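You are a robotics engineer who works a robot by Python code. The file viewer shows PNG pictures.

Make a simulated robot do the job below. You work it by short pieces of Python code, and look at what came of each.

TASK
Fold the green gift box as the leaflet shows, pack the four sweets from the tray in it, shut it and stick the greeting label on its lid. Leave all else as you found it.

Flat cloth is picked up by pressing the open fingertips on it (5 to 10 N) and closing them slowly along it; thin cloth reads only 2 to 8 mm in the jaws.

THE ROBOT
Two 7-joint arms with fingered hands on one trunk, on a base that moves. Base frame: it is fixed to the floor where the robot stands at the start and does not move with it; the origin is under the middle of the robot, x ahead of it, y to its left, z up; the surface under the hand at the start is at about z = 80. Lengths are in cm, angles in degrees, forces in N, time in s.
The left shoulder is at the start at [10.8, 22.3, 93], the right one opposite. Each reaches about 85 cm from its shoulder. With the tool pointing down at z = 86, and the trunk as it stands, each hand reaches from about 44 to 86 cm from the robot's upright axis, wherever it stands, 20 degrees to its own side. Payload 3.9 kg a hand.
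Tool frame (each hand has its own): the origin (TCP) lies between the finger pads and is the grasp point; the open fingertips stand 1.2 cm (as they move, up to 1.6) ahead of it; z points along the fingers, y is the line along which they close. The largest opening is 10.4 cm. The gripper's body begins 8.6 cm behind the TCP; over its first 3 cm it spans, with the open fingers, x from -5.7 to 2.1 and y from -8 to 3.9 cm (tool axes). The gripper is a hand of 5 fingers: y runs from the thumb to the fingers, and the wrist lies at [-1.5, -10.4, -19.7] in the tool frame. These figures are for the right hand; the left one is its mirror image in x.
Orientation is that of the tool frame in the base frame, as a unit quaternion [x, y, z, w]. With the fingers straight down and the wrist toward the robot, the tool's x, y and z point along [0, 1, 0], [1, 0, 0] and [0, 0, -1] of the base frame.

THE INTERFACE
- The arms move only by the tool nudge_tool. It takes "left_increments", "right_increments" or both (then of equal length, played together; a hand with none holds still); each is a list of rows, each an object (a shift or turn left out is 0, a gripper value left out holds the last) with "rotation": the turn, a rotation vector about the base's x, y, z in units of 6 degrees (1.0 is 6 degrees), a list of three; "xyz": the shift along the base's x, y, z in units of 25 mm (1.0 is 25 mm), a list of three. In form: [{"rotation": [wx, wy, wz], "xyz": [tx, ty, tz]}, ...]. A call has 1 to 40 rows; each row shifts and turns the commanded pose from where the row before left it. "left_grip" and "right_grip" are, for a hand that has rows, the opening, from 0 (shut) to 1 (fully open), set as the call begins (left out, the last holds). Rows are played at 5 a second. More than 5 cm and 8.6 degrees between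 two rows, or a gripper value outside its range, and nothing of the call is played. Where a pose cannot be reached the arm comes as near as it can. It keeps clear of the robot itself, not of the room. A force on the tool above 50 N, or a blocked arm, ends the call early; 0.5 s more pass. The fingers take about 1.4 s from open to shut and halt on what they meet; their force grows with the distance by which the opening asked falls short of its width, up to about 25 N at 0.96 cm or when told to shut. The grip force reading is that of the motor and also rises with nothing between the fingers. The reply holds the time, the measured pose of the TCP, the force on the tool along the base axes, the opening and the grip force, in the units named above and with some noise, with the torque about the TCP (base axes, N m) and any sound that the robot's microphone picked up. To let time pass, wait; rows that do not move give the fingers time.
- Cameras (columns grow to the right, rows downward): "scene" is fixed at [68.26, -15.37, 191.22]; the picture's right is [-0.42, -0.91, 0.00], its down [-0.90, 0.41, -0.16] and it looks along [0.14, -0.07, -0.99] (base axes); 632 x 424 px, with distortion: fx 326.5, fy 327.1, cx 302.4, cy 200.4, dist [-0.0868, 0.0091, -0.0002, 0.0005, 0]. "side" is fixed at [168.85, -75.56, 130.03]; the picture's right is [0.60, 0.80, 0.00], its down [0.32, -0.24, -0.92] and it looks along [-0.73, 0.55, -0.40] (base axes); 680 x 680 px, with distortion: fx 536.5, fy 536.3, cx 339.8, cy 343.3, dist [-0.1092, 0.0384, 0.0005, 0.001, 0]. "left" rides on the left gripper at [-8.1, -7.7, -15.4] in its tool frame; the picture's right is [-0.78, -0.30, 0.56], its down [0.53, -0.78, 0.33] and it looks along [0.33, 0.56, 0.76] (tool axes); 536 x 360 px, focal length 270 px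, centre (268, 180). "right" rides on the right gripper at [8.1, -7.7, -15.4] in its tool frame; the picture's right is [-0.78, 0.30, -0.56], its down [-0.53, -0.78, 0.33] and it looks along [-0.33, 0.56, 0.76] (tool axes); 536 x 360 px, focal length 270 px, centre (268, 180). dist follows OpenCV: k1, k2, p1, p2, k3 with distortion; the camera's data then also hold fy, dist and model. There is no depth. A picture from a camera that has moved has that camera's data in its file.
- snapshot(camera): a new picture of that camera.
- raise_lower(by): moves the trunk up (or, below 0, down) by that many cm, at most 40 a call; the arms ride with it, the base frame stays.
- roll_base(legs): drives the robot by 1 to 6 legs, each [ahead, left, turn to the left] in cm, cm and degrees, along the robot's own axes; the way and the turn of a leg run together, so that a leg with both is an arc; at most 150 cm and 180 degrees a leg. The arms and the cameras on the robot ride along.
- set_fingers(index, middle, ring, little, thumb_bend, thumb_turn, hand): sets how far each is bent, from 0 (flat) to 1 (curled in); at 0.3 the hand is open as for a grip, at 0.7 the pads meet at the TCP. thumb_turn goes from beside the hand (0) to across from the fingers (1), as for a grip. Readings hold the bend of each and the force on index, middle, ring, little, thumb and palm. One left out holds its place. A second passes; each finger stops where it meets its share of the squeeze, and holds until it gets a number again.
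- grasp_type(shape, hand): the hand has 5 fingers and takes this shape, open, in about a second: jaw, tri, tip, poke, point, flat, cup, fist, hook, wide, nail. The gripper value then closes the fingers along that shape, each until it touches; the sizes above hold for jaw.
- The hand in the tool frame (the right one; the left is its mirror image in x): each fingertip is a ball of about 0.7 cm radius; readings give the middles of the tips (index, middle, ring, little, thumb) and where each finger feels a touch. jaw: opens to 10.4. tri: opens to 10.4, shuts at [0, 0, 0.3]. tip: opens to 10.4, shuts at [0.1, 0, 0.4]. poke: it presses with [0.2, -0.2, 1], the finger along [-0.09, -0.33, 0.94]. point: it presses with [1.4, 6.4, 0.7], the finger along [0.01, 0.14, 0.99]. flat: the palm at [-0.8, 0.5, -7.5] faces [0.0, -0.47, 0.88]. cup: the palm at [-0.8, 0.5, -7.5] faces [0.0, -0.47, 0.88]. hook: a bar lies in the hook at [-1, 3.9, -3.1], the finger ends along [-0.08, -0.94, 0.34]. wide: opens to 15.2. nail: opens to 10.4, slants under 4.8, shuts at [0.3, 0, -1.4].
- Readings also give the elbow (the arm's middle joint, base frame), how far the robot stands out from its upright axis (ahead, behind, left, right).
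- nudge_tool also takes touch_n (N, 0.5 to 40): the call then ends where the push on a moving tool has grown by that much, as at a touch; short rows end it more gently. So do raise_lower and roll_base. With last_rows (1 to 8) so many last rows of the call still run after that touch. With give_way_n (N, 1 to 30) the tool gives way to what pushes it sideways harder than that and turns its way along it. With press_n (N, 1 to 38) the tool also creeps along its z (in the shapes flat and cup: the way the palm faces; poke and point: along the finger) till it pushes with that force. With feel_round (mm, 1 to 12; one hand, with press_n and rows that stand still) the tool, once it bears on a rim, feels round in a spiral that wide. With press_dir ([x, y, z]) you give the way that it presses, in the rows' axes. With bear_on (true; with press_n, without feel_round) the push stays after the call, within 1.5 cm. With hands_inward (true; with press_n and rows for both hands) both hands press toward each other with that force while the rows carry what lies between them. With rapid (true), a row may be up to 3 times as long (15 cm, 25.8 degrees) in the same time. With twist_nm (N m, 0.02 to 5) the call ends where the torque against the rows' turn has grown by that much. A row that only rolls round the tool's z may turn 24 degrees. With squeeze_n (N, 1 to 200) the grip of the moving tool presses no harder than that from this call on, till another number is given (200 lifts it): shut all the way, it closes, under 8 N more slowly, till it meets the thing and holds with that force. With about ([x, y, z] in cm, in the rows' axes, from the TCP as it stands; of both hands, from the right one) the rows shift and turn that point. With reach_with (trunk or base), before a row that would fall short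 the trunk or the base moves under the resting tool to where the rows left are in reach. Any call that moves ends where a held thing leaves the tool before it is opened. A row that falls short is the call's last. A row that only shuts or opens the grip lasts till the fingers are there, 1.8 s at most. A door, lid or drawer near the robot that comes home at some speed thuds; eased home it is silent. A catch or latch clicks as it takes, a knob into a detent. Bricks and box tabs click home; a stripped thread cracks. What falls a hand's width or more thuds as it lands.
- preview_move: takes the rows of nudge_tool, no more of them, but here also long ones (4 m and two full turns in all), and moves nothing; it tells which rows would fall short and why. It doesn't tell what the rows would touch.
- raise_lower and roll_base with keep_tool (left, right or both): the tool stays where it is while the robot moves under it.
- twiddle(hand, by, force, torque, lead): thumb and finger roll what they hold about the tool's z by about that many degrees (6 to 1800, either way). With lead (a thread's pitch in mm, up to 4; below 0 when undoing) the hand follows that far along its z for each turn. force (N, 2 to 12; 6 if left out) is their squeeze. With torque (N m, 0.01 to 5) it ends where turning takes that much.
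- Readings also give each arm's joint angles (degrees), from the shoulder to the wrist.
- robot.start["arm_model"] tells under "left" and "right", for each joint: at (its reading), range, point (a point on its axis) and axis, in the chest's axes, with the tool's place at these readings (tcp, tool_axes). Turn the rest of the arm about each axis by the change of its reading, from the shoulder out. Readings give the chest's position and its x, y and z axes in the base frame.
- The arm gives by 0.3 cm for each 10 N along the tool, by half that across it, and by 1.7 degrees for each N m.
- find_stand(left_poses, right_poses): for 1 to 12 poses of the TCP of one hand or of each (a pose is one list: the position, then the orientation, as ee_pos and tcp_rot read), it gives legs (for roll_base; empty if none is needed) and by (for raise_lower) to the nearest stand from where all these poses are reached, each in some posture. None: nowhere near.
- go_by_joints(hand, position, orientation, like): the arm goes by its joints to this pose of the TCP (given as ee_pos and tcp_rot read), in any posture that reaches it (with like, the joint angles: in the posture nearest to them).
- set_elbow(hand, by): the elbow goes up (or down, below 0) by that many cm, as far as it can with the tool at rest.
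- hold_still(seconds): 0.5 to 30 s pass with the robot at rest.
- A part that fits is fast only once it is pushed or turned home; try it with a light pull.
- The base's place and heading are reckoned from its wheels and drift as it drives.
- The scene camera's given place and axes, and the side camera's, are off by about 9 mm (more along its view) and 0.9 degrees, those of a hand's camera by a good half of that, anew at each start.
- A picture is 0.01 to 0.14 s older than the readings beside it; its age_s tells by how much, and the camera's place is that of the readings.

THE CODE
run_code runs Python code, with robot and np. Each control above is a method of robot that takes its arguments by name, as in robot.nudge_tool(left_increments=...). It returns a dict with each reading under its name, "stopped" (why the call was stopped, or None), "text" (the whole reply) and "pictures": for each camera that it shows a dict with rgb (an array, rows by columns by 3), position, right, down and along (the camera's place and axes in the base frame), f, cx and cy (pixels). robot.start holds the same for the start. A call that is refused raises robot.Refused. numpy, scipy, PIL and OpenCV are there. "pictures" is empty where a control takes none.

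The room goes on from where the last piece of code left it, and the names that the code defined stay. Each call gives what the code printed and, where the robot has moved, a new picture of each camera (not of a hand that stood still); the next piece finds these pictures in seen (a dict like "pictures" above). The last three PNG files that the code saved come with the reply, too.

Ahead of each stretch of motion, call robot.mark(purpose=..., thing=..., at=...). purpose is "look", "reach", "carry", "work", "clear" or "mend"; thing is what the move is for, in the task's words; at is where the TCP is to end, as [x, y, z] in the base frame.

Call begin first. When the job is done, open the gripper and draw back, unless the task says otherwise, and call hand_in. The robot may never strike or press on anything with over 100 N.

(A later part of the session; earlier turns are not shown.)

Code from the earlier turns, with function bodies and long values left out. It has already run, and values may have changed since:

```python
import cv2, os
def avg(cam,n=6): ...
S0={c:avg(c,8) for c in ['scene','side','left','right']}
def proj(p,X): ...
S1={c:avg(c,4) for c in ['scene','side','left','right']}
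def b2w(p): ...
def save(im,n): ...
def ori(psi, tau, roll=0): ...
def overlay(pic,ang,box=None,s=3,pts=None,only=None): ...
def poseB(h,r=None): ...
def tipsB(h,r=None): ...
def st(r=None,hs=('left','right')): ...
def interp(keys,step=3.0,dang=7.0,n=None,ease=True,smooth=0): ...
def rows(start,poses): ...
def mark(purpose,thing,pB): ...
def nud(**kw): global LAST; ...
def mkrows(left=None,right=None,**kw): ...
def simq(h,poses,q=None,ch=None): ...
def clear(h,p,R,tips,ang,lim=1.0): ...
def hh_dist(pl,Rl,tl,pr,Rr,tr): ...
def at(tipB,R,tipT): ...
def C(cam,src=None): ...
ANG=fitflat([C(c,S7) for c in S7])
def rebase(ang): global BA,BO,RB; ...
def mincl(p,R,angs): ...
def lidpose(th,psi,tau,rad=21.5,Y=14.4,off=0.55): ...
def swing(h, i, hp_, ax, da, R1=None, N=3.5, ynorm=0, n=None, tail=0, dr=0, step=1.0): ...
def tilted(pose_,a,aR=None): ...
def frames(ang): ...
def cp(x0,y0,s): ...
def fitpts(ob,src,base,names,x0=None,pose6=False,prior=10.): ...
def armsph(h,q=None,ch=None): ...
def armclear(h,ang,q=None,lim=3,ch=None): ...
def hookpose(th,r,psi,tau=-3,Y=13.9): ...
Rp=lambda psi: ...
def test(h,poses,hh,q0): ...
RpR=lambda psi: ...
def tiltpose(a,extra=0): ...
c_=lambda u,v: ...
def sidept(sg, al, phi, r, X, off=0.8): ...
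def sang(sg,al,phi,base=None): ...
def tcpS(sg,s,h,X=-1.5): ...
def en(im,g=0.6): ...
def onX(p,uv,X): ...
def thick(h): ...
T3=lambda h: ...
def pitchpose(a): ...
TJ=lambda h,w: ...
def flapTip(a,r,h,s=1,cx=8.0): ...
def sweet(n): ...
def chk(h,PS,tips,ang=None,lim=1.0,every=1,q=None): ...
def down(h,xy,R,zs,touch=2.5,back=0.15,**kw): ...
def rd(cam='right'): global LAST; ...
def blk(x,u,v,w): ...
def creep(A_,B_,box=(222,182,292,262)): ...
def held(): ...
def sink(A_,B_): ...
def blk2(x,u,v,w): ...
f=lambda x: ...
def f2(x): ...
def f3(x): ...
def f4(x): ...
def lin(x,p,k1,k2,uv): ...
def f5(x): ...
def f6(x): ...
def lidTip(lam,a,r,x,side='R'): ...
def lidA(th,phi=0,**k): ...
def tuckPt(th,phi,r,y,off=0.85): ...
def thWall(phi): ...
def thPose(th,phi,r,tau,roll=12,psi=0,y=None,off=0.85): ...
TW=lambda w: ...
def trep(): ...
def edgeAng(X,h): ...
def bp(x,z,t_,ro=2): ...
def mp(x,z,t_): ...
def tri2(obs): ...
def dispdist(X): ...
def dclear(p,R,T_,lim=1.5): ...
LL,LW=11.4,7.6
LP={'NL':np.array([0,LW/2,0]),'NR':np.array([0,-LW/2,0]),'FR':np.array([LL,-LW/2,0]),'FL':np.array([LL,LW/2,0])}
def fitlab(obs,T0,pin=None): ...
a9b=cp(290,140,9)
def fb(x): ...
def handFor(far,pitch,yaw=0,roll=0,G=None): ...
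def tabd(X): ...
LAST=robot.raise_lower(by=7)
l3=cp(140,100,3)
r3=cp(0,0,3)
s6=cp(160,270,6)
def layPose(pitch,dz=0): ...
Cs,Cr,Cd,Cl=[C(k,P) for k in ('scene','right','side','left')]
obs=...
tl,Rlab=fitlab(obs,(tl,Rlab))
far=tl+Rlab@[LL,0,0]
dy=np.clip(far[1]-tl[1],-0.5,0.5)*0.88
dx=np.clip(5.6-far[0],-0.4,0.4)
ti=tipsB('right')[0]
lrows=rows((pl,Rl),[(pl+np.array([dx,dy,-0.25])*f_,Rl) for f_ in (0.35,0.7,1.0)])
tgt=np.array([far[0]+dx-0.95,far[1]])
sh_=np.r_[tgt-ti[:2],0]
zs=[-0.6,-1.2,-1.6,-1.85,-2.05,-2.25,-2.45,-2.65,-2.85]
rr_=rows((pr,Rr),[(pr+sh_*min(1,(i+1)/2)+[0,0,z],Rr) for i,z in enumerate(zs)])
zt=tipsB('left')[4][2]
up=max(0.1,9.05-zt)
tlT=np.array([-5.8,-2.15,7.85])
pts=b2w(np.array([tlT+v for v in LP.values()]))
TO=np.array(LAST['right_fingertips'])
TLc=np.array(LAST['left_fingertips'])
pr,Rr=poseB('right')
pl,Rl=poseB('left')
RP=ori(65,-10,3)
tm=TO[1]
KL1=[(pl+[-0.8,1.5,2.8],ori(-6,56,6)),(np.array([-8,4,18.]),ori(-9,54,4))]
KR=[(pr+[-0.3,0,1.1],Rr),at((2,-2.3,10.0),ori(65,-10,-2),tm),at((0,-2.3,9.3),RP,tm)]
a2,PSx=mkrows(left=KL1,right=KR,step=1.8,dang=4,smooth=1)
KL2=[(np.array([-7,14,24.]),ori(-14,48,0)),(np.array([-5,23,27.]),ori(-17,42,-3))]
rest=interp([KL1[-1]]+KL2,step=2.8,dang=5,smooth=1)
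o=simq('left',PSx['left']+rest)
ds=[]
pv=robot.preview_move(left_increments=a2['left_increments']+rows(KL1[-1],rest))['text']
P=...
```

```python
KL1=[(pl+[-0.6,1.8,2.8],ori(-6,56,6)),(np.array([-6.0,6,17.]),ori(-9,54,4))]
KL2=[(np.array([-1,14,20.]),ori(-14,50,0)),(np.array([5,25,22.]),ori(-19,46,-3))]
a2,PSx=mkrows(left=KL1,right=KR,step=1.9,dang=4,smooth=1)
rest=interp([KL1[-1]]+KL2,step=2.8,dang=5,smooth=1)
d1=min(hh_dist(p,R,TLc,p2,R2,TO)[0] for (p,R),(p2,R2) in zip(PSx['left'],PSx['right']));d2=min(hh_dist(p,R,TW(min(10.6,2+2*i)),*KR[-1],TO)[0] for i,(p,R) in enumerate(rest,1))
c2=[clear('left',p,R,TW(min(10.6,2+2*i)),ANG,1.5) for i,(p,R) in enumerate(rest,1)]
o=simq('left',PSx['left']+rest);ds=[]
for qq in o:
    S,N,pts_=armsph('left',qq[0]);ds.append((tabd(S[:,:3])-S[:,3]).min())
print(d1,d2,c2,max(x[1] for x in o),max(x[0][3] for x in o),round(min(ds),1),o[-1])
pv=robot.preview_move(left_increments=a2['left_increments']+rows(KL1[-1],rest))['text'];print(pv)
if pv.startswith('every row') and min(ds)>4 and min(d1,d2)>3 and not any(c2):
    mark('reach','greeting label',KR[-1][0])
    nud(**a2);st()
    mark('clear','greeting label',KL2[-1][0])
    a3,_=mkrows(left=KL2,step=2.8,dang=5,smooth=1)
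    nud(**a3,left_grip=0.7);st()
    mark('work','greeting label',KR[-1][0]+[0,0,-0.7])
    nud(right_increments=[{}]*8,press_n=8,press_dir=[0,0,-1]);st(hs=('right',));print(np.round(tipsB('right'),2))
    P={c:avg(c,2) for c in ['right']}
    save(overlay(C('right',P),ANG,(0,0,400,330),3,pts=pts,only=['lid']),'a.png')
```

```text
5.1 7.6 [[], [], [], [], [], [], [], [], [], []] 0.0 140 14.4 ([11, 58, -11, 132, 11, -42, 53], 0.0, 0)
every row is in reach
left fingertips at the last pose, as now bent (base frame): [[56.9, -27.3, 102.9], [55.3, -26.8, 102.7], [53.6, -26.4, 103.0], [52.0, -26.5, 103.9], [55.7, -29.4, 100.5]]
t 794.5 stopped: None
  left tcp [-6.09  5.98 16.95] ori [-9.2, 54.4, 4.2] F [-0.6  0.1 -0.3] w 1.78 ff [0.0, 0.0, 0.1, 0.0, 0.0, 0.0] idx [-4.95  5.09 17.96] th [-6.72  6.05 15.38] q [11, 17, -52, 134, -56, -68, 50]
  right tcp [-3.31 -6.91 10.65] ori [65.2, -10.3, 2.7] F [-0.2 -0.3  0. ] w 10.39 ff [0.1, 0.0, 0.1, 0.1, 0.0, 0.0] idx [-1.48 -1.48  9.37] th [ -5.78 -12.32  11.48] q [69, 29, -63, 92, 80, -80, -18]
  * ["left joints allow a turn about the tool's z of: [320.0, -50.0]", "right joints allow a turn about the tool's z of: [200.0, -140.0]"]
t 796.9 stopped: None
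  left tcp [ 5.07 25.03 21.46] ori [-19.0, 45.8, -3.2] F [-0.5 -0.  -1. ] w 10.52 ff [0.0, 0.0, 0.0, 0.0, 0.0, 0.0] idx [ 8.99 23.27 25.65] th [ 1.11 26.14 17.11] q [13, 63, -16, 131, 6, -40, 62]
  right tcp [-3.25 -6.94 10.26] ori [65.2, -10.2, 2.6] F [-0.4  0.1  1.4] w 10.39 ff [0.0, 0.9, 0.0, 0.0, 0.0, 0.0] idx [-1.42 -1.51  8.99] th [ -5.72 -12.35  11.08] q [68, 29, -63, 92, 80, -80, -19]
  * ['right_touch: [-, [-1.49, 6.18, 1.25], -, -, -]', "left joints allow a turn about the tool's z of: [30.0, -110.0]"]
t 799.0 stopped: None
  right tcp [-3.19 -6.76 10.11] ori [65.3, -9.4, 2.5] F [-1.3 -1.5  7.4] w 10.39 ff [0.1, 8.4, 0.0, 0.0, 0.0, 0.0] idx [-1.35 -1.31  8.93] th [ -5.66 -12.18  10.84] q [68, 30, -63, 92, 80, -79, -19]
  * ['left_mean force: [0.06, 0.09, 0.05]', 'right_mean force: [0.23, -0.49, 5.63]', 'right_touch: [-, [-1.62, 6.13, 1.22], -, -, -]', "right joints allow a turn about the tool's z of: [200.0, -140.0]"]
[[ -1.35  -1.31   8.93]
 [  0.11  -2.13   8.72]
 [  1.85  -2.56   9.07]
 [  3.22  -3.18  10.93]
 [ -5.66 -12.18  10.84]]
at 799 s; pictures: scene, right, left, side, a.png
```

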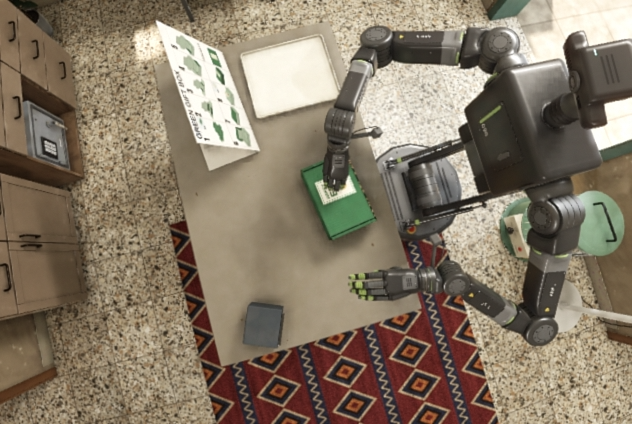

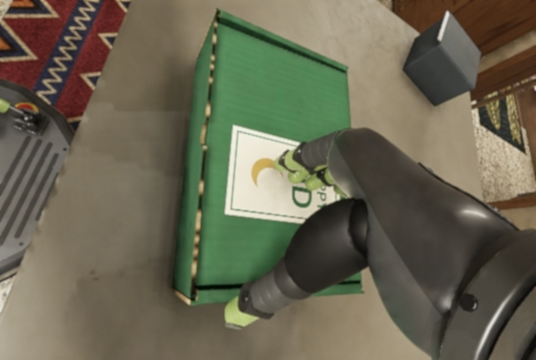

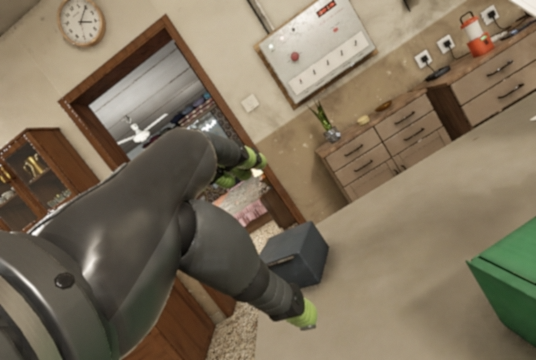

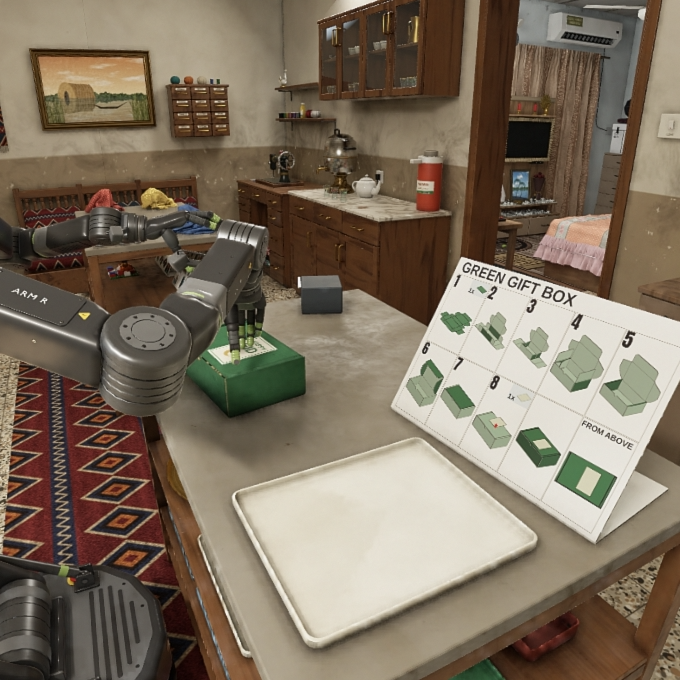

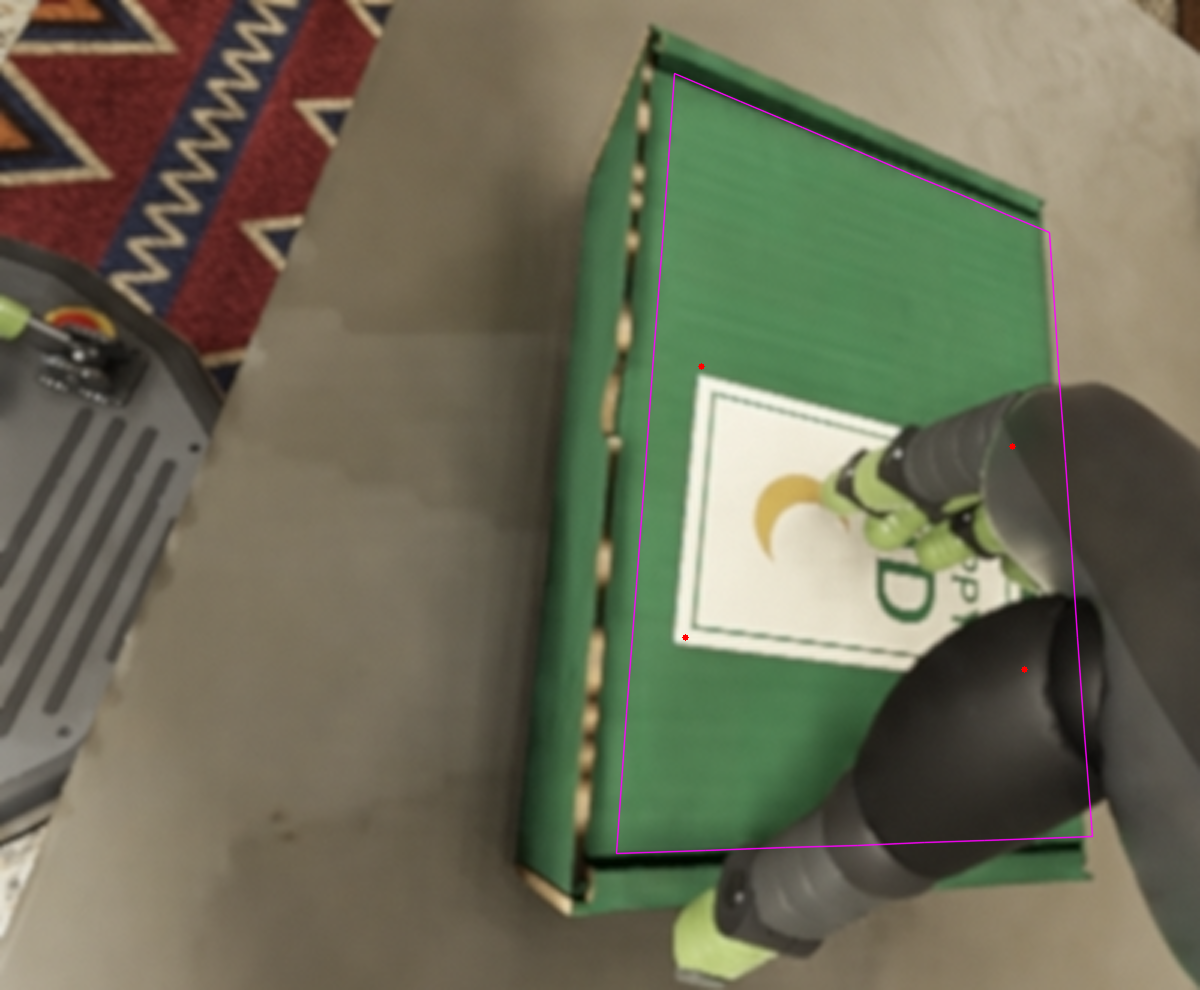

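```python
pr,Rr=poseB('right');b=tipsB('right')[1]
K=[(pr+np.array([-3.5-b[0],-0.3-b[1],0]),Rr)]
a2,_=mkrows(right=K,step=0.7)
mark('work','greeting label',K[-1][0])
nud(**a2,press_n=6,press_dir=[0,0,-1]);st(hs=('right',));print(np.round(tipsB('right')[1],2))
P={c:avg(c,2) for c in ['right']}
save(overlay(C('right',P),ANG,(0,0,440,330),2.5 if False else 3,pts=pts,only=['lid']),'a.png')
```

```text
t 801.0 stopped: None
  right tcp [-6.68 -5.12  9.98] ori [65.2, -9.7, 2.4] F [ 2.  -0.7  5.9] w 10.39 ff [0.1, 5.5, 0.0, 0.1, 0.1, 0.0] idx [-4.82  0.32  8.77] th [ -9.15 -10.54  10.74] q [66, 31, -63, 101, 77, -79, -12]
  * ['right_touch: [-, [-1.48, 6.33, 1.09], -, -, -]', "right joints allow a turn about the tool's z of: [180.0, -150.0]"]
[-3.3  -0.22  8.57]
at 801 s; pictures: scene, right, side, a.png
```

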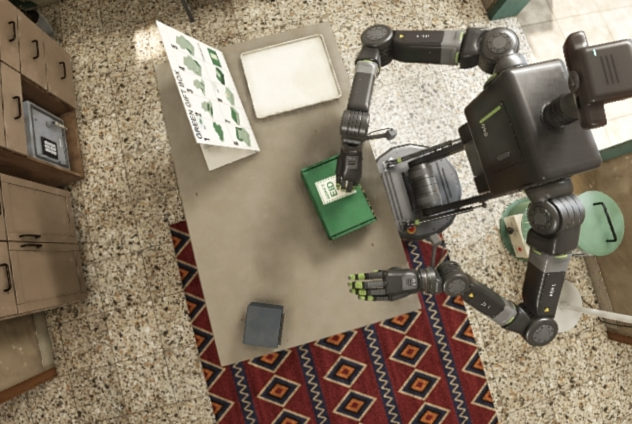

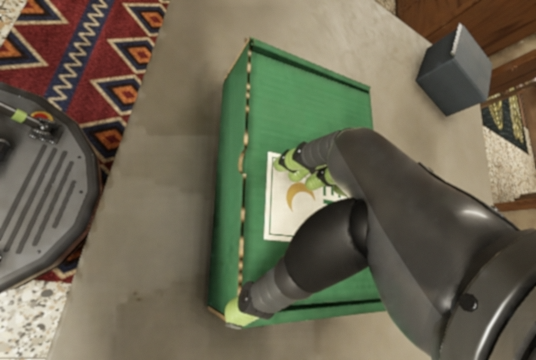

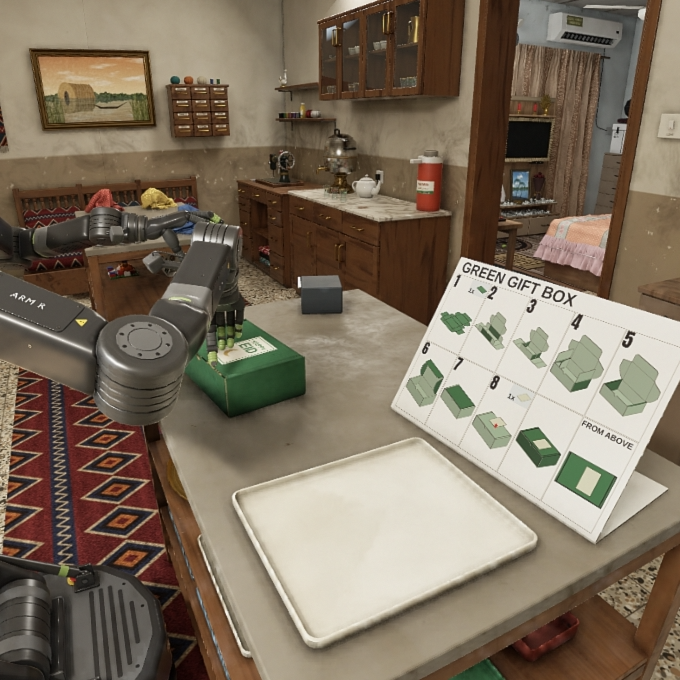

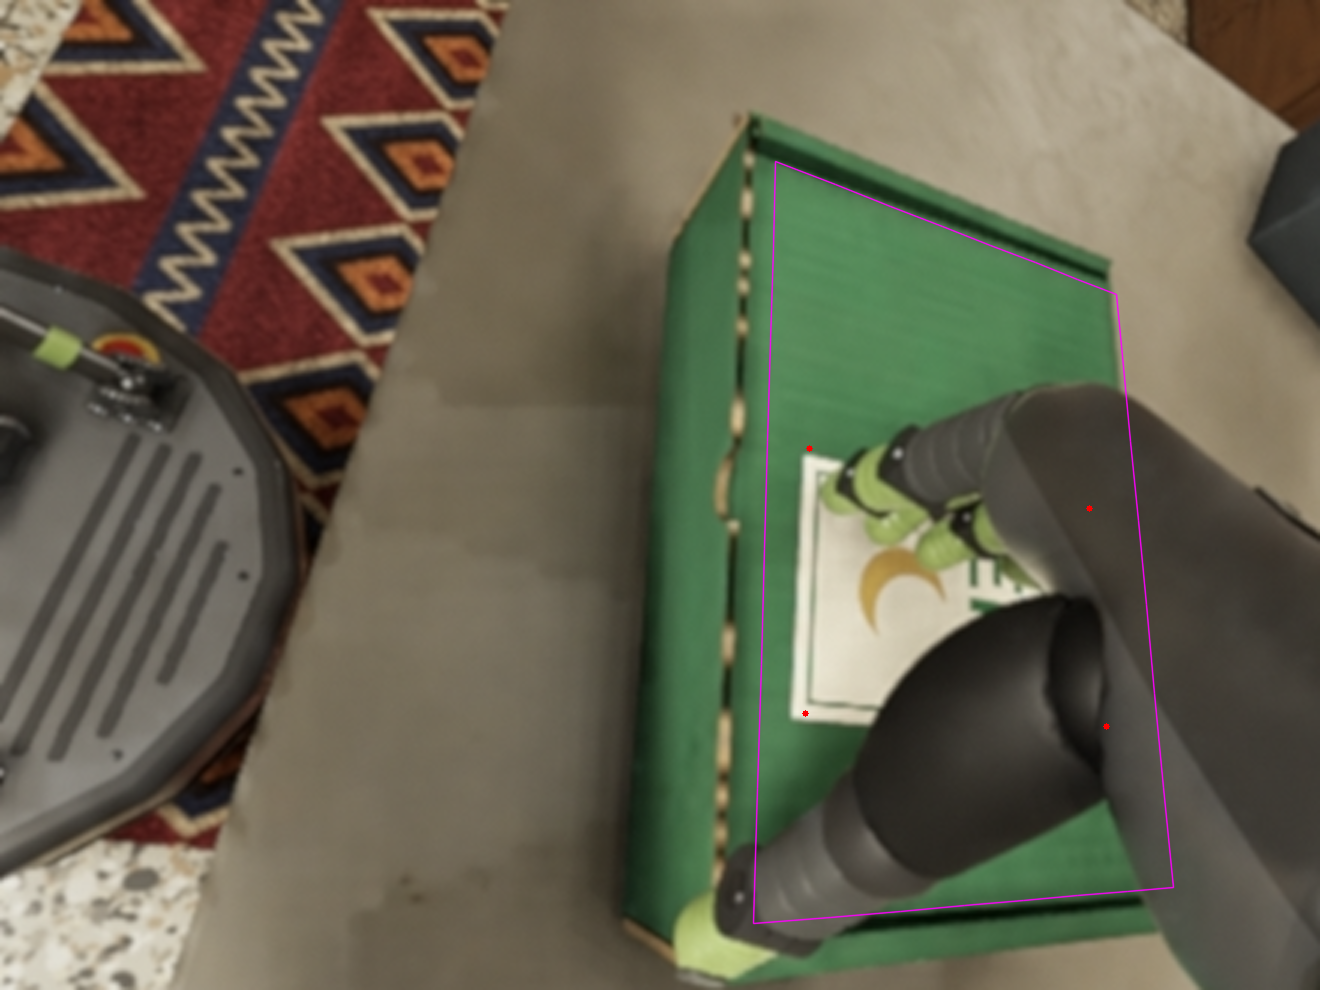

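```python
pr,Rr=poseB('right');b=tipsB('right')[1]
K=[(pr+np.array([x-b[0],y-b[1],0]),Rr) for x,y in [(-4.4,-1.2),(-4.3,-4.6),(3.6,-4.7),(3.6,-0.2),(0,-0.2)]]
a2,_=mkrows(right=K,step=1.0,smooth=1)
mark('work','greeting label',K[-1][0])
nud(**a2,press_n=6,press_dir=[0,0,-1]);st(hs=('right',));print(np.round(tipsB('right')[1],2))
pr,Rr=poseB('right')
KR=[(pr+[0,-0.5,4],Rr),(np.array([-3,-13,20.]),ori(55,-3,5)),(np.array([-4,-23,25.]),ori(42,5,8))]
a2,PSx=mkrows(right=KR,step=2.8,dang=5,smooth=1)
pv=robot.preview_move(**a2)['text'];print(pv,simq('right',PSx['right'])[-1])
if pv.startswith('every row'):
    mark('clear','greeting label',KR[-1][0]);nud(**a2);st()
```

```text
t 805.9 stopped: None
  right tcp [-3.36 -4.79 10.01] ori [65.2, -9.4, 2.4] F [1.5 1.3 6.7] w 10.39 ff [0.0, 6.7, 0.1, 0.0, 0.0, 0.1] idx [-1.5   0.65  8.82] th [ -5.84 -10.21  10.75] q [67, 27, -62, 93, 77, -79, -17]
  * ['right_touch: [-, [-1.27, 6.58, 1.13], -, -, -]', "right joints allow a turn about the tool's z of: [200.0, -140.0]"]
[-0.03  0.35  8.6 ]
every row is in reach
right fingertips at the last pose, as now bent (base frame): [[99.8, -35.5, 105.2], [100.7, -34.3, 105.0], [102.3, -33.2, 105.0], [103.9, -32.4, 106.6], [107.7, -44.2, 104.4]] ([77, 57, -54, 96, 101, -74, -12], 0.0, 0)
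t 808.9 stopped: None
  left tcp [ 5.09 25.08 22.  ] ori [-19.1, 45.8, -3.1] F [ 0.3 -0.4 -0.4] w 10.52 ff [0.0, 0.1, 0.0, 0.0, 0.0, 0.0] idx [ 9.   23.31 26.18] th [ 1.13 26.2  17.65] q [13, 63, -16, 131, 6, -40, 62]
  right tcp [ -4.38 -23.54  25.  ] ori [42.0, 3.9, 8.5] F [ 0.  -1.   0.1] w 10.39 ff [0.0, 0.1, 0.0, 0.1, 0.0, 0.0] idx [ -0.39 -19.23  25.21] th [ -8.88 -27.45  24.36] q [69, 53, -42, 96, 96, -82, -12]
  * ["right joints allow a turn about the tool's z of: [200.0, -130.0]"]
at 809 s; pictures: scene, right, side
```

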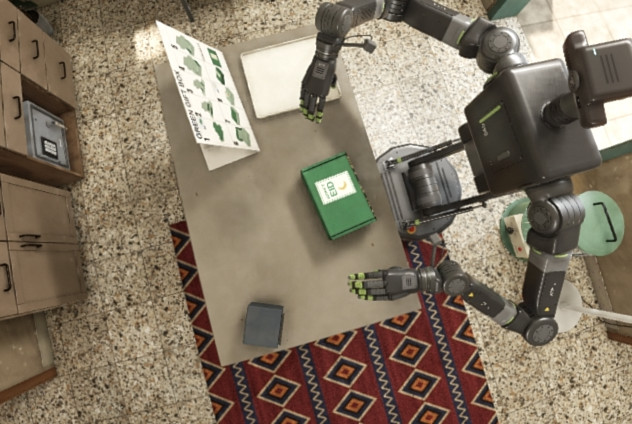

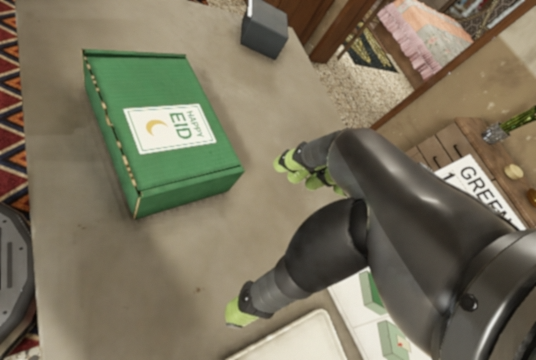

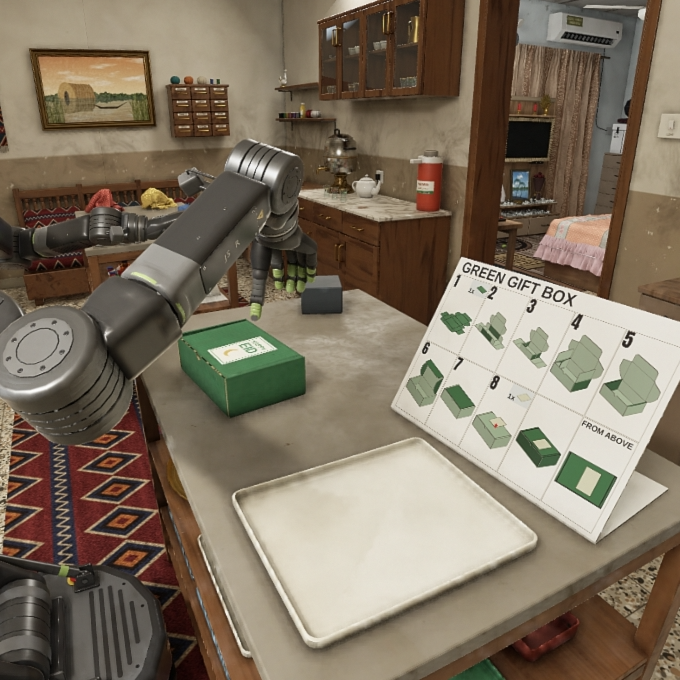

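```python
Pa=avg('side',4)
LAST=robot.hold_still(seconds=3)
P={c:avg(c,4) for c in ['right','side','scene']}
print('box change in side view',np.abs(Pa['rgb'][320:420,175:310].astype(float)-P['side']['rgb'][320:420,175:310]).mean())
def rect(p,z=7.85,s=28):
    xs=np.linspace(10,-10,20*s);ys=np.linspace(14,-14,28*s);Y,X=np.meshgrid(ys,xs)
    uv=proj(p,b2w(np.stack([X,Y,np.full_like(X,z)],-1).reshape(-1,3))).reshape(*X.shape,2).astype(np.float32)
    return cv2.remap(p['rgb'],uv[...,0],uv[...,1],cv2.INTER_CUBIC)
ims=[rect(C(k,P)) for k in ('right','scene')]
for im in ims:
    m=(im[...,2]>150)&(im[...,0]>170);m[:40]=0;m[-40:]=0;m[:,:100]=0;m[:,-100:]=0
    cs,_=cv2.findContours(m.astype(np.uint8),cv2.RETR_EXTERNAL,cv2.CHAIN_APPROX_NONE);(u,v),(w,h_),an=cv2.minAreaRect(max(cs,key=cv2.contourArea))
    print('label centre X,Y',round(10-v/28,2),round(14-u/28,2),'size',round(w/28,1),round(h_/28,1),'angle',round(an,1))
save(np.hstack(ims),'a.png')
g=lambda S,k:(S[k] if k in S else S['pictures'][k])['rgb']
print(type(S0),list(S0.keys())[:6],type(S1),list(S1.keys())[:6])
S0s=S0['rgb'] if 'rgb' in S0 else g(S0,'scene');S1s=S1['rgb'] if 'rgb' in S1 else g(S1,'side')
print(S0s.shape,S1s.shape)
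save(np.hstack([cv2.resize(x[0:400,120:450],None,fx=2,fy=2) for x in (S0s,P['scene']['rgb'])]),'b.png')
save(np.hstack([cv2.resize(x[230:680,120:680],None,fx=1.5,fy=1.5) for x in (S1s,P['side']['rgb'])]),'c.png')
```

```text
box change in side view 0.5128641975308642
label centre X,Y -0.11 -2.45 size 7.8 11.7 angle 1.0
label centre X,Y -0.08 -2.5 size 7.8 11.4 angle 1.9
<class 'dict'> ['scene', 'side', 'left', 'right'] <class 'dict'> ['scene', 'side', 'left', 'right']
(424, 632, 3) (680, 680, 3)
at 812 s; pictures: scene, side, a.png, b.png, c.png
```

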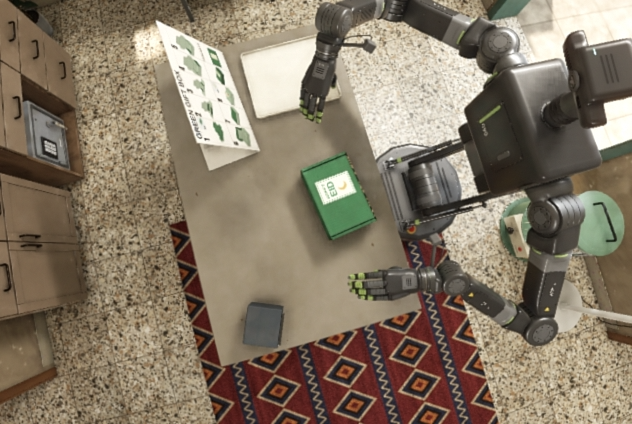

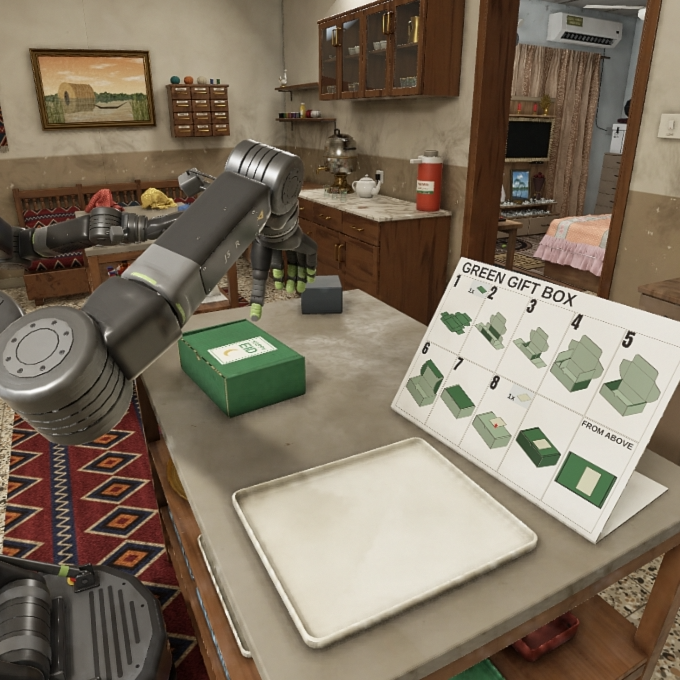

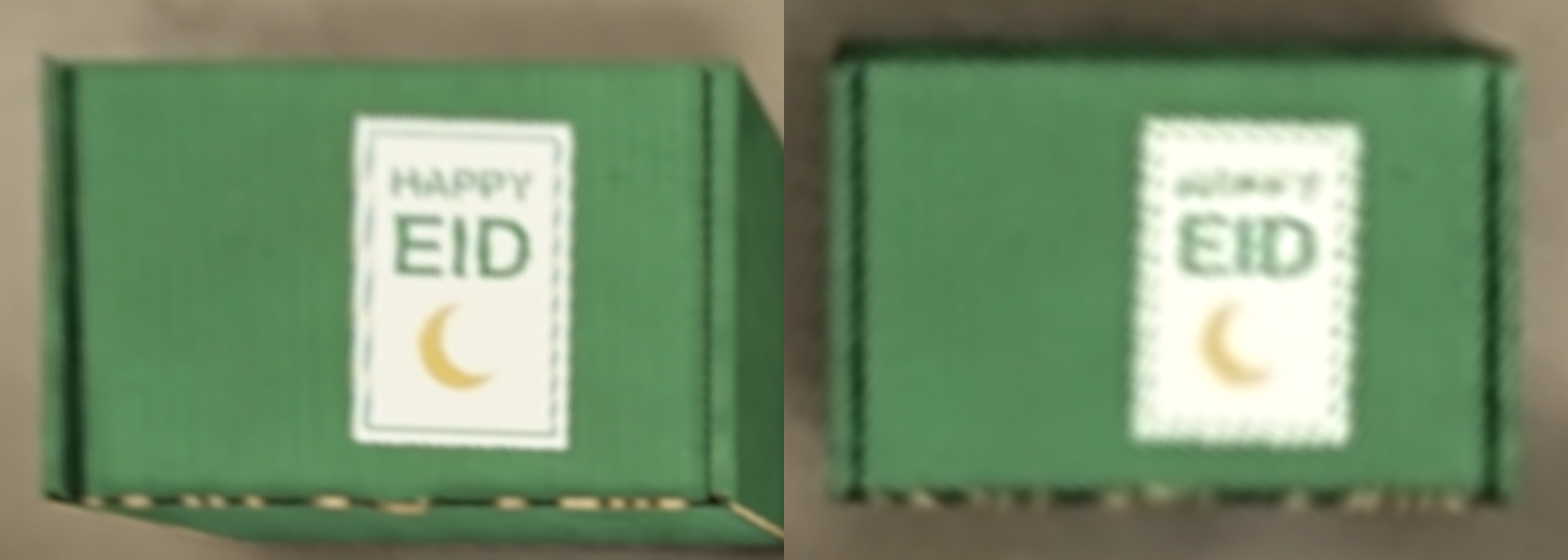

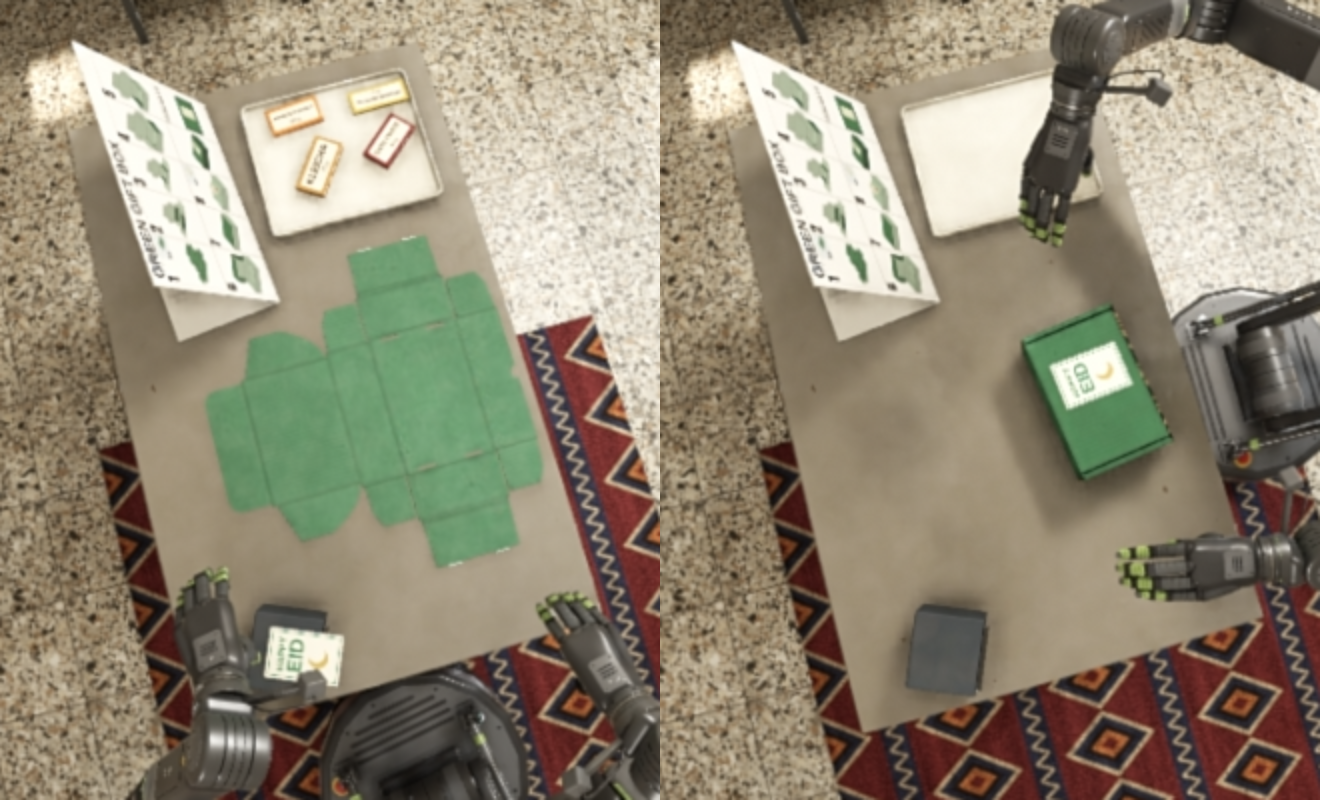

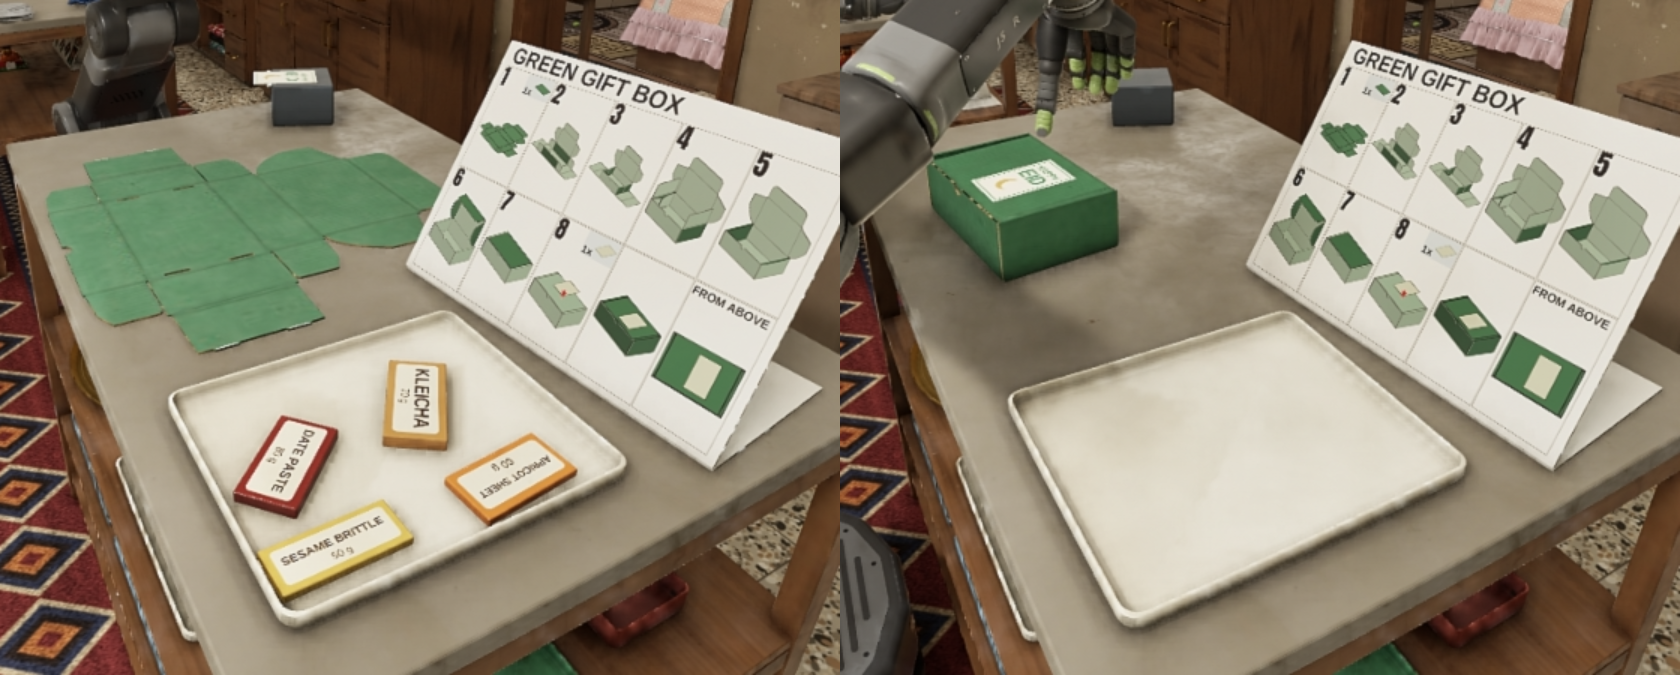

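Request:
hand_in()

```text
Handed in.
```

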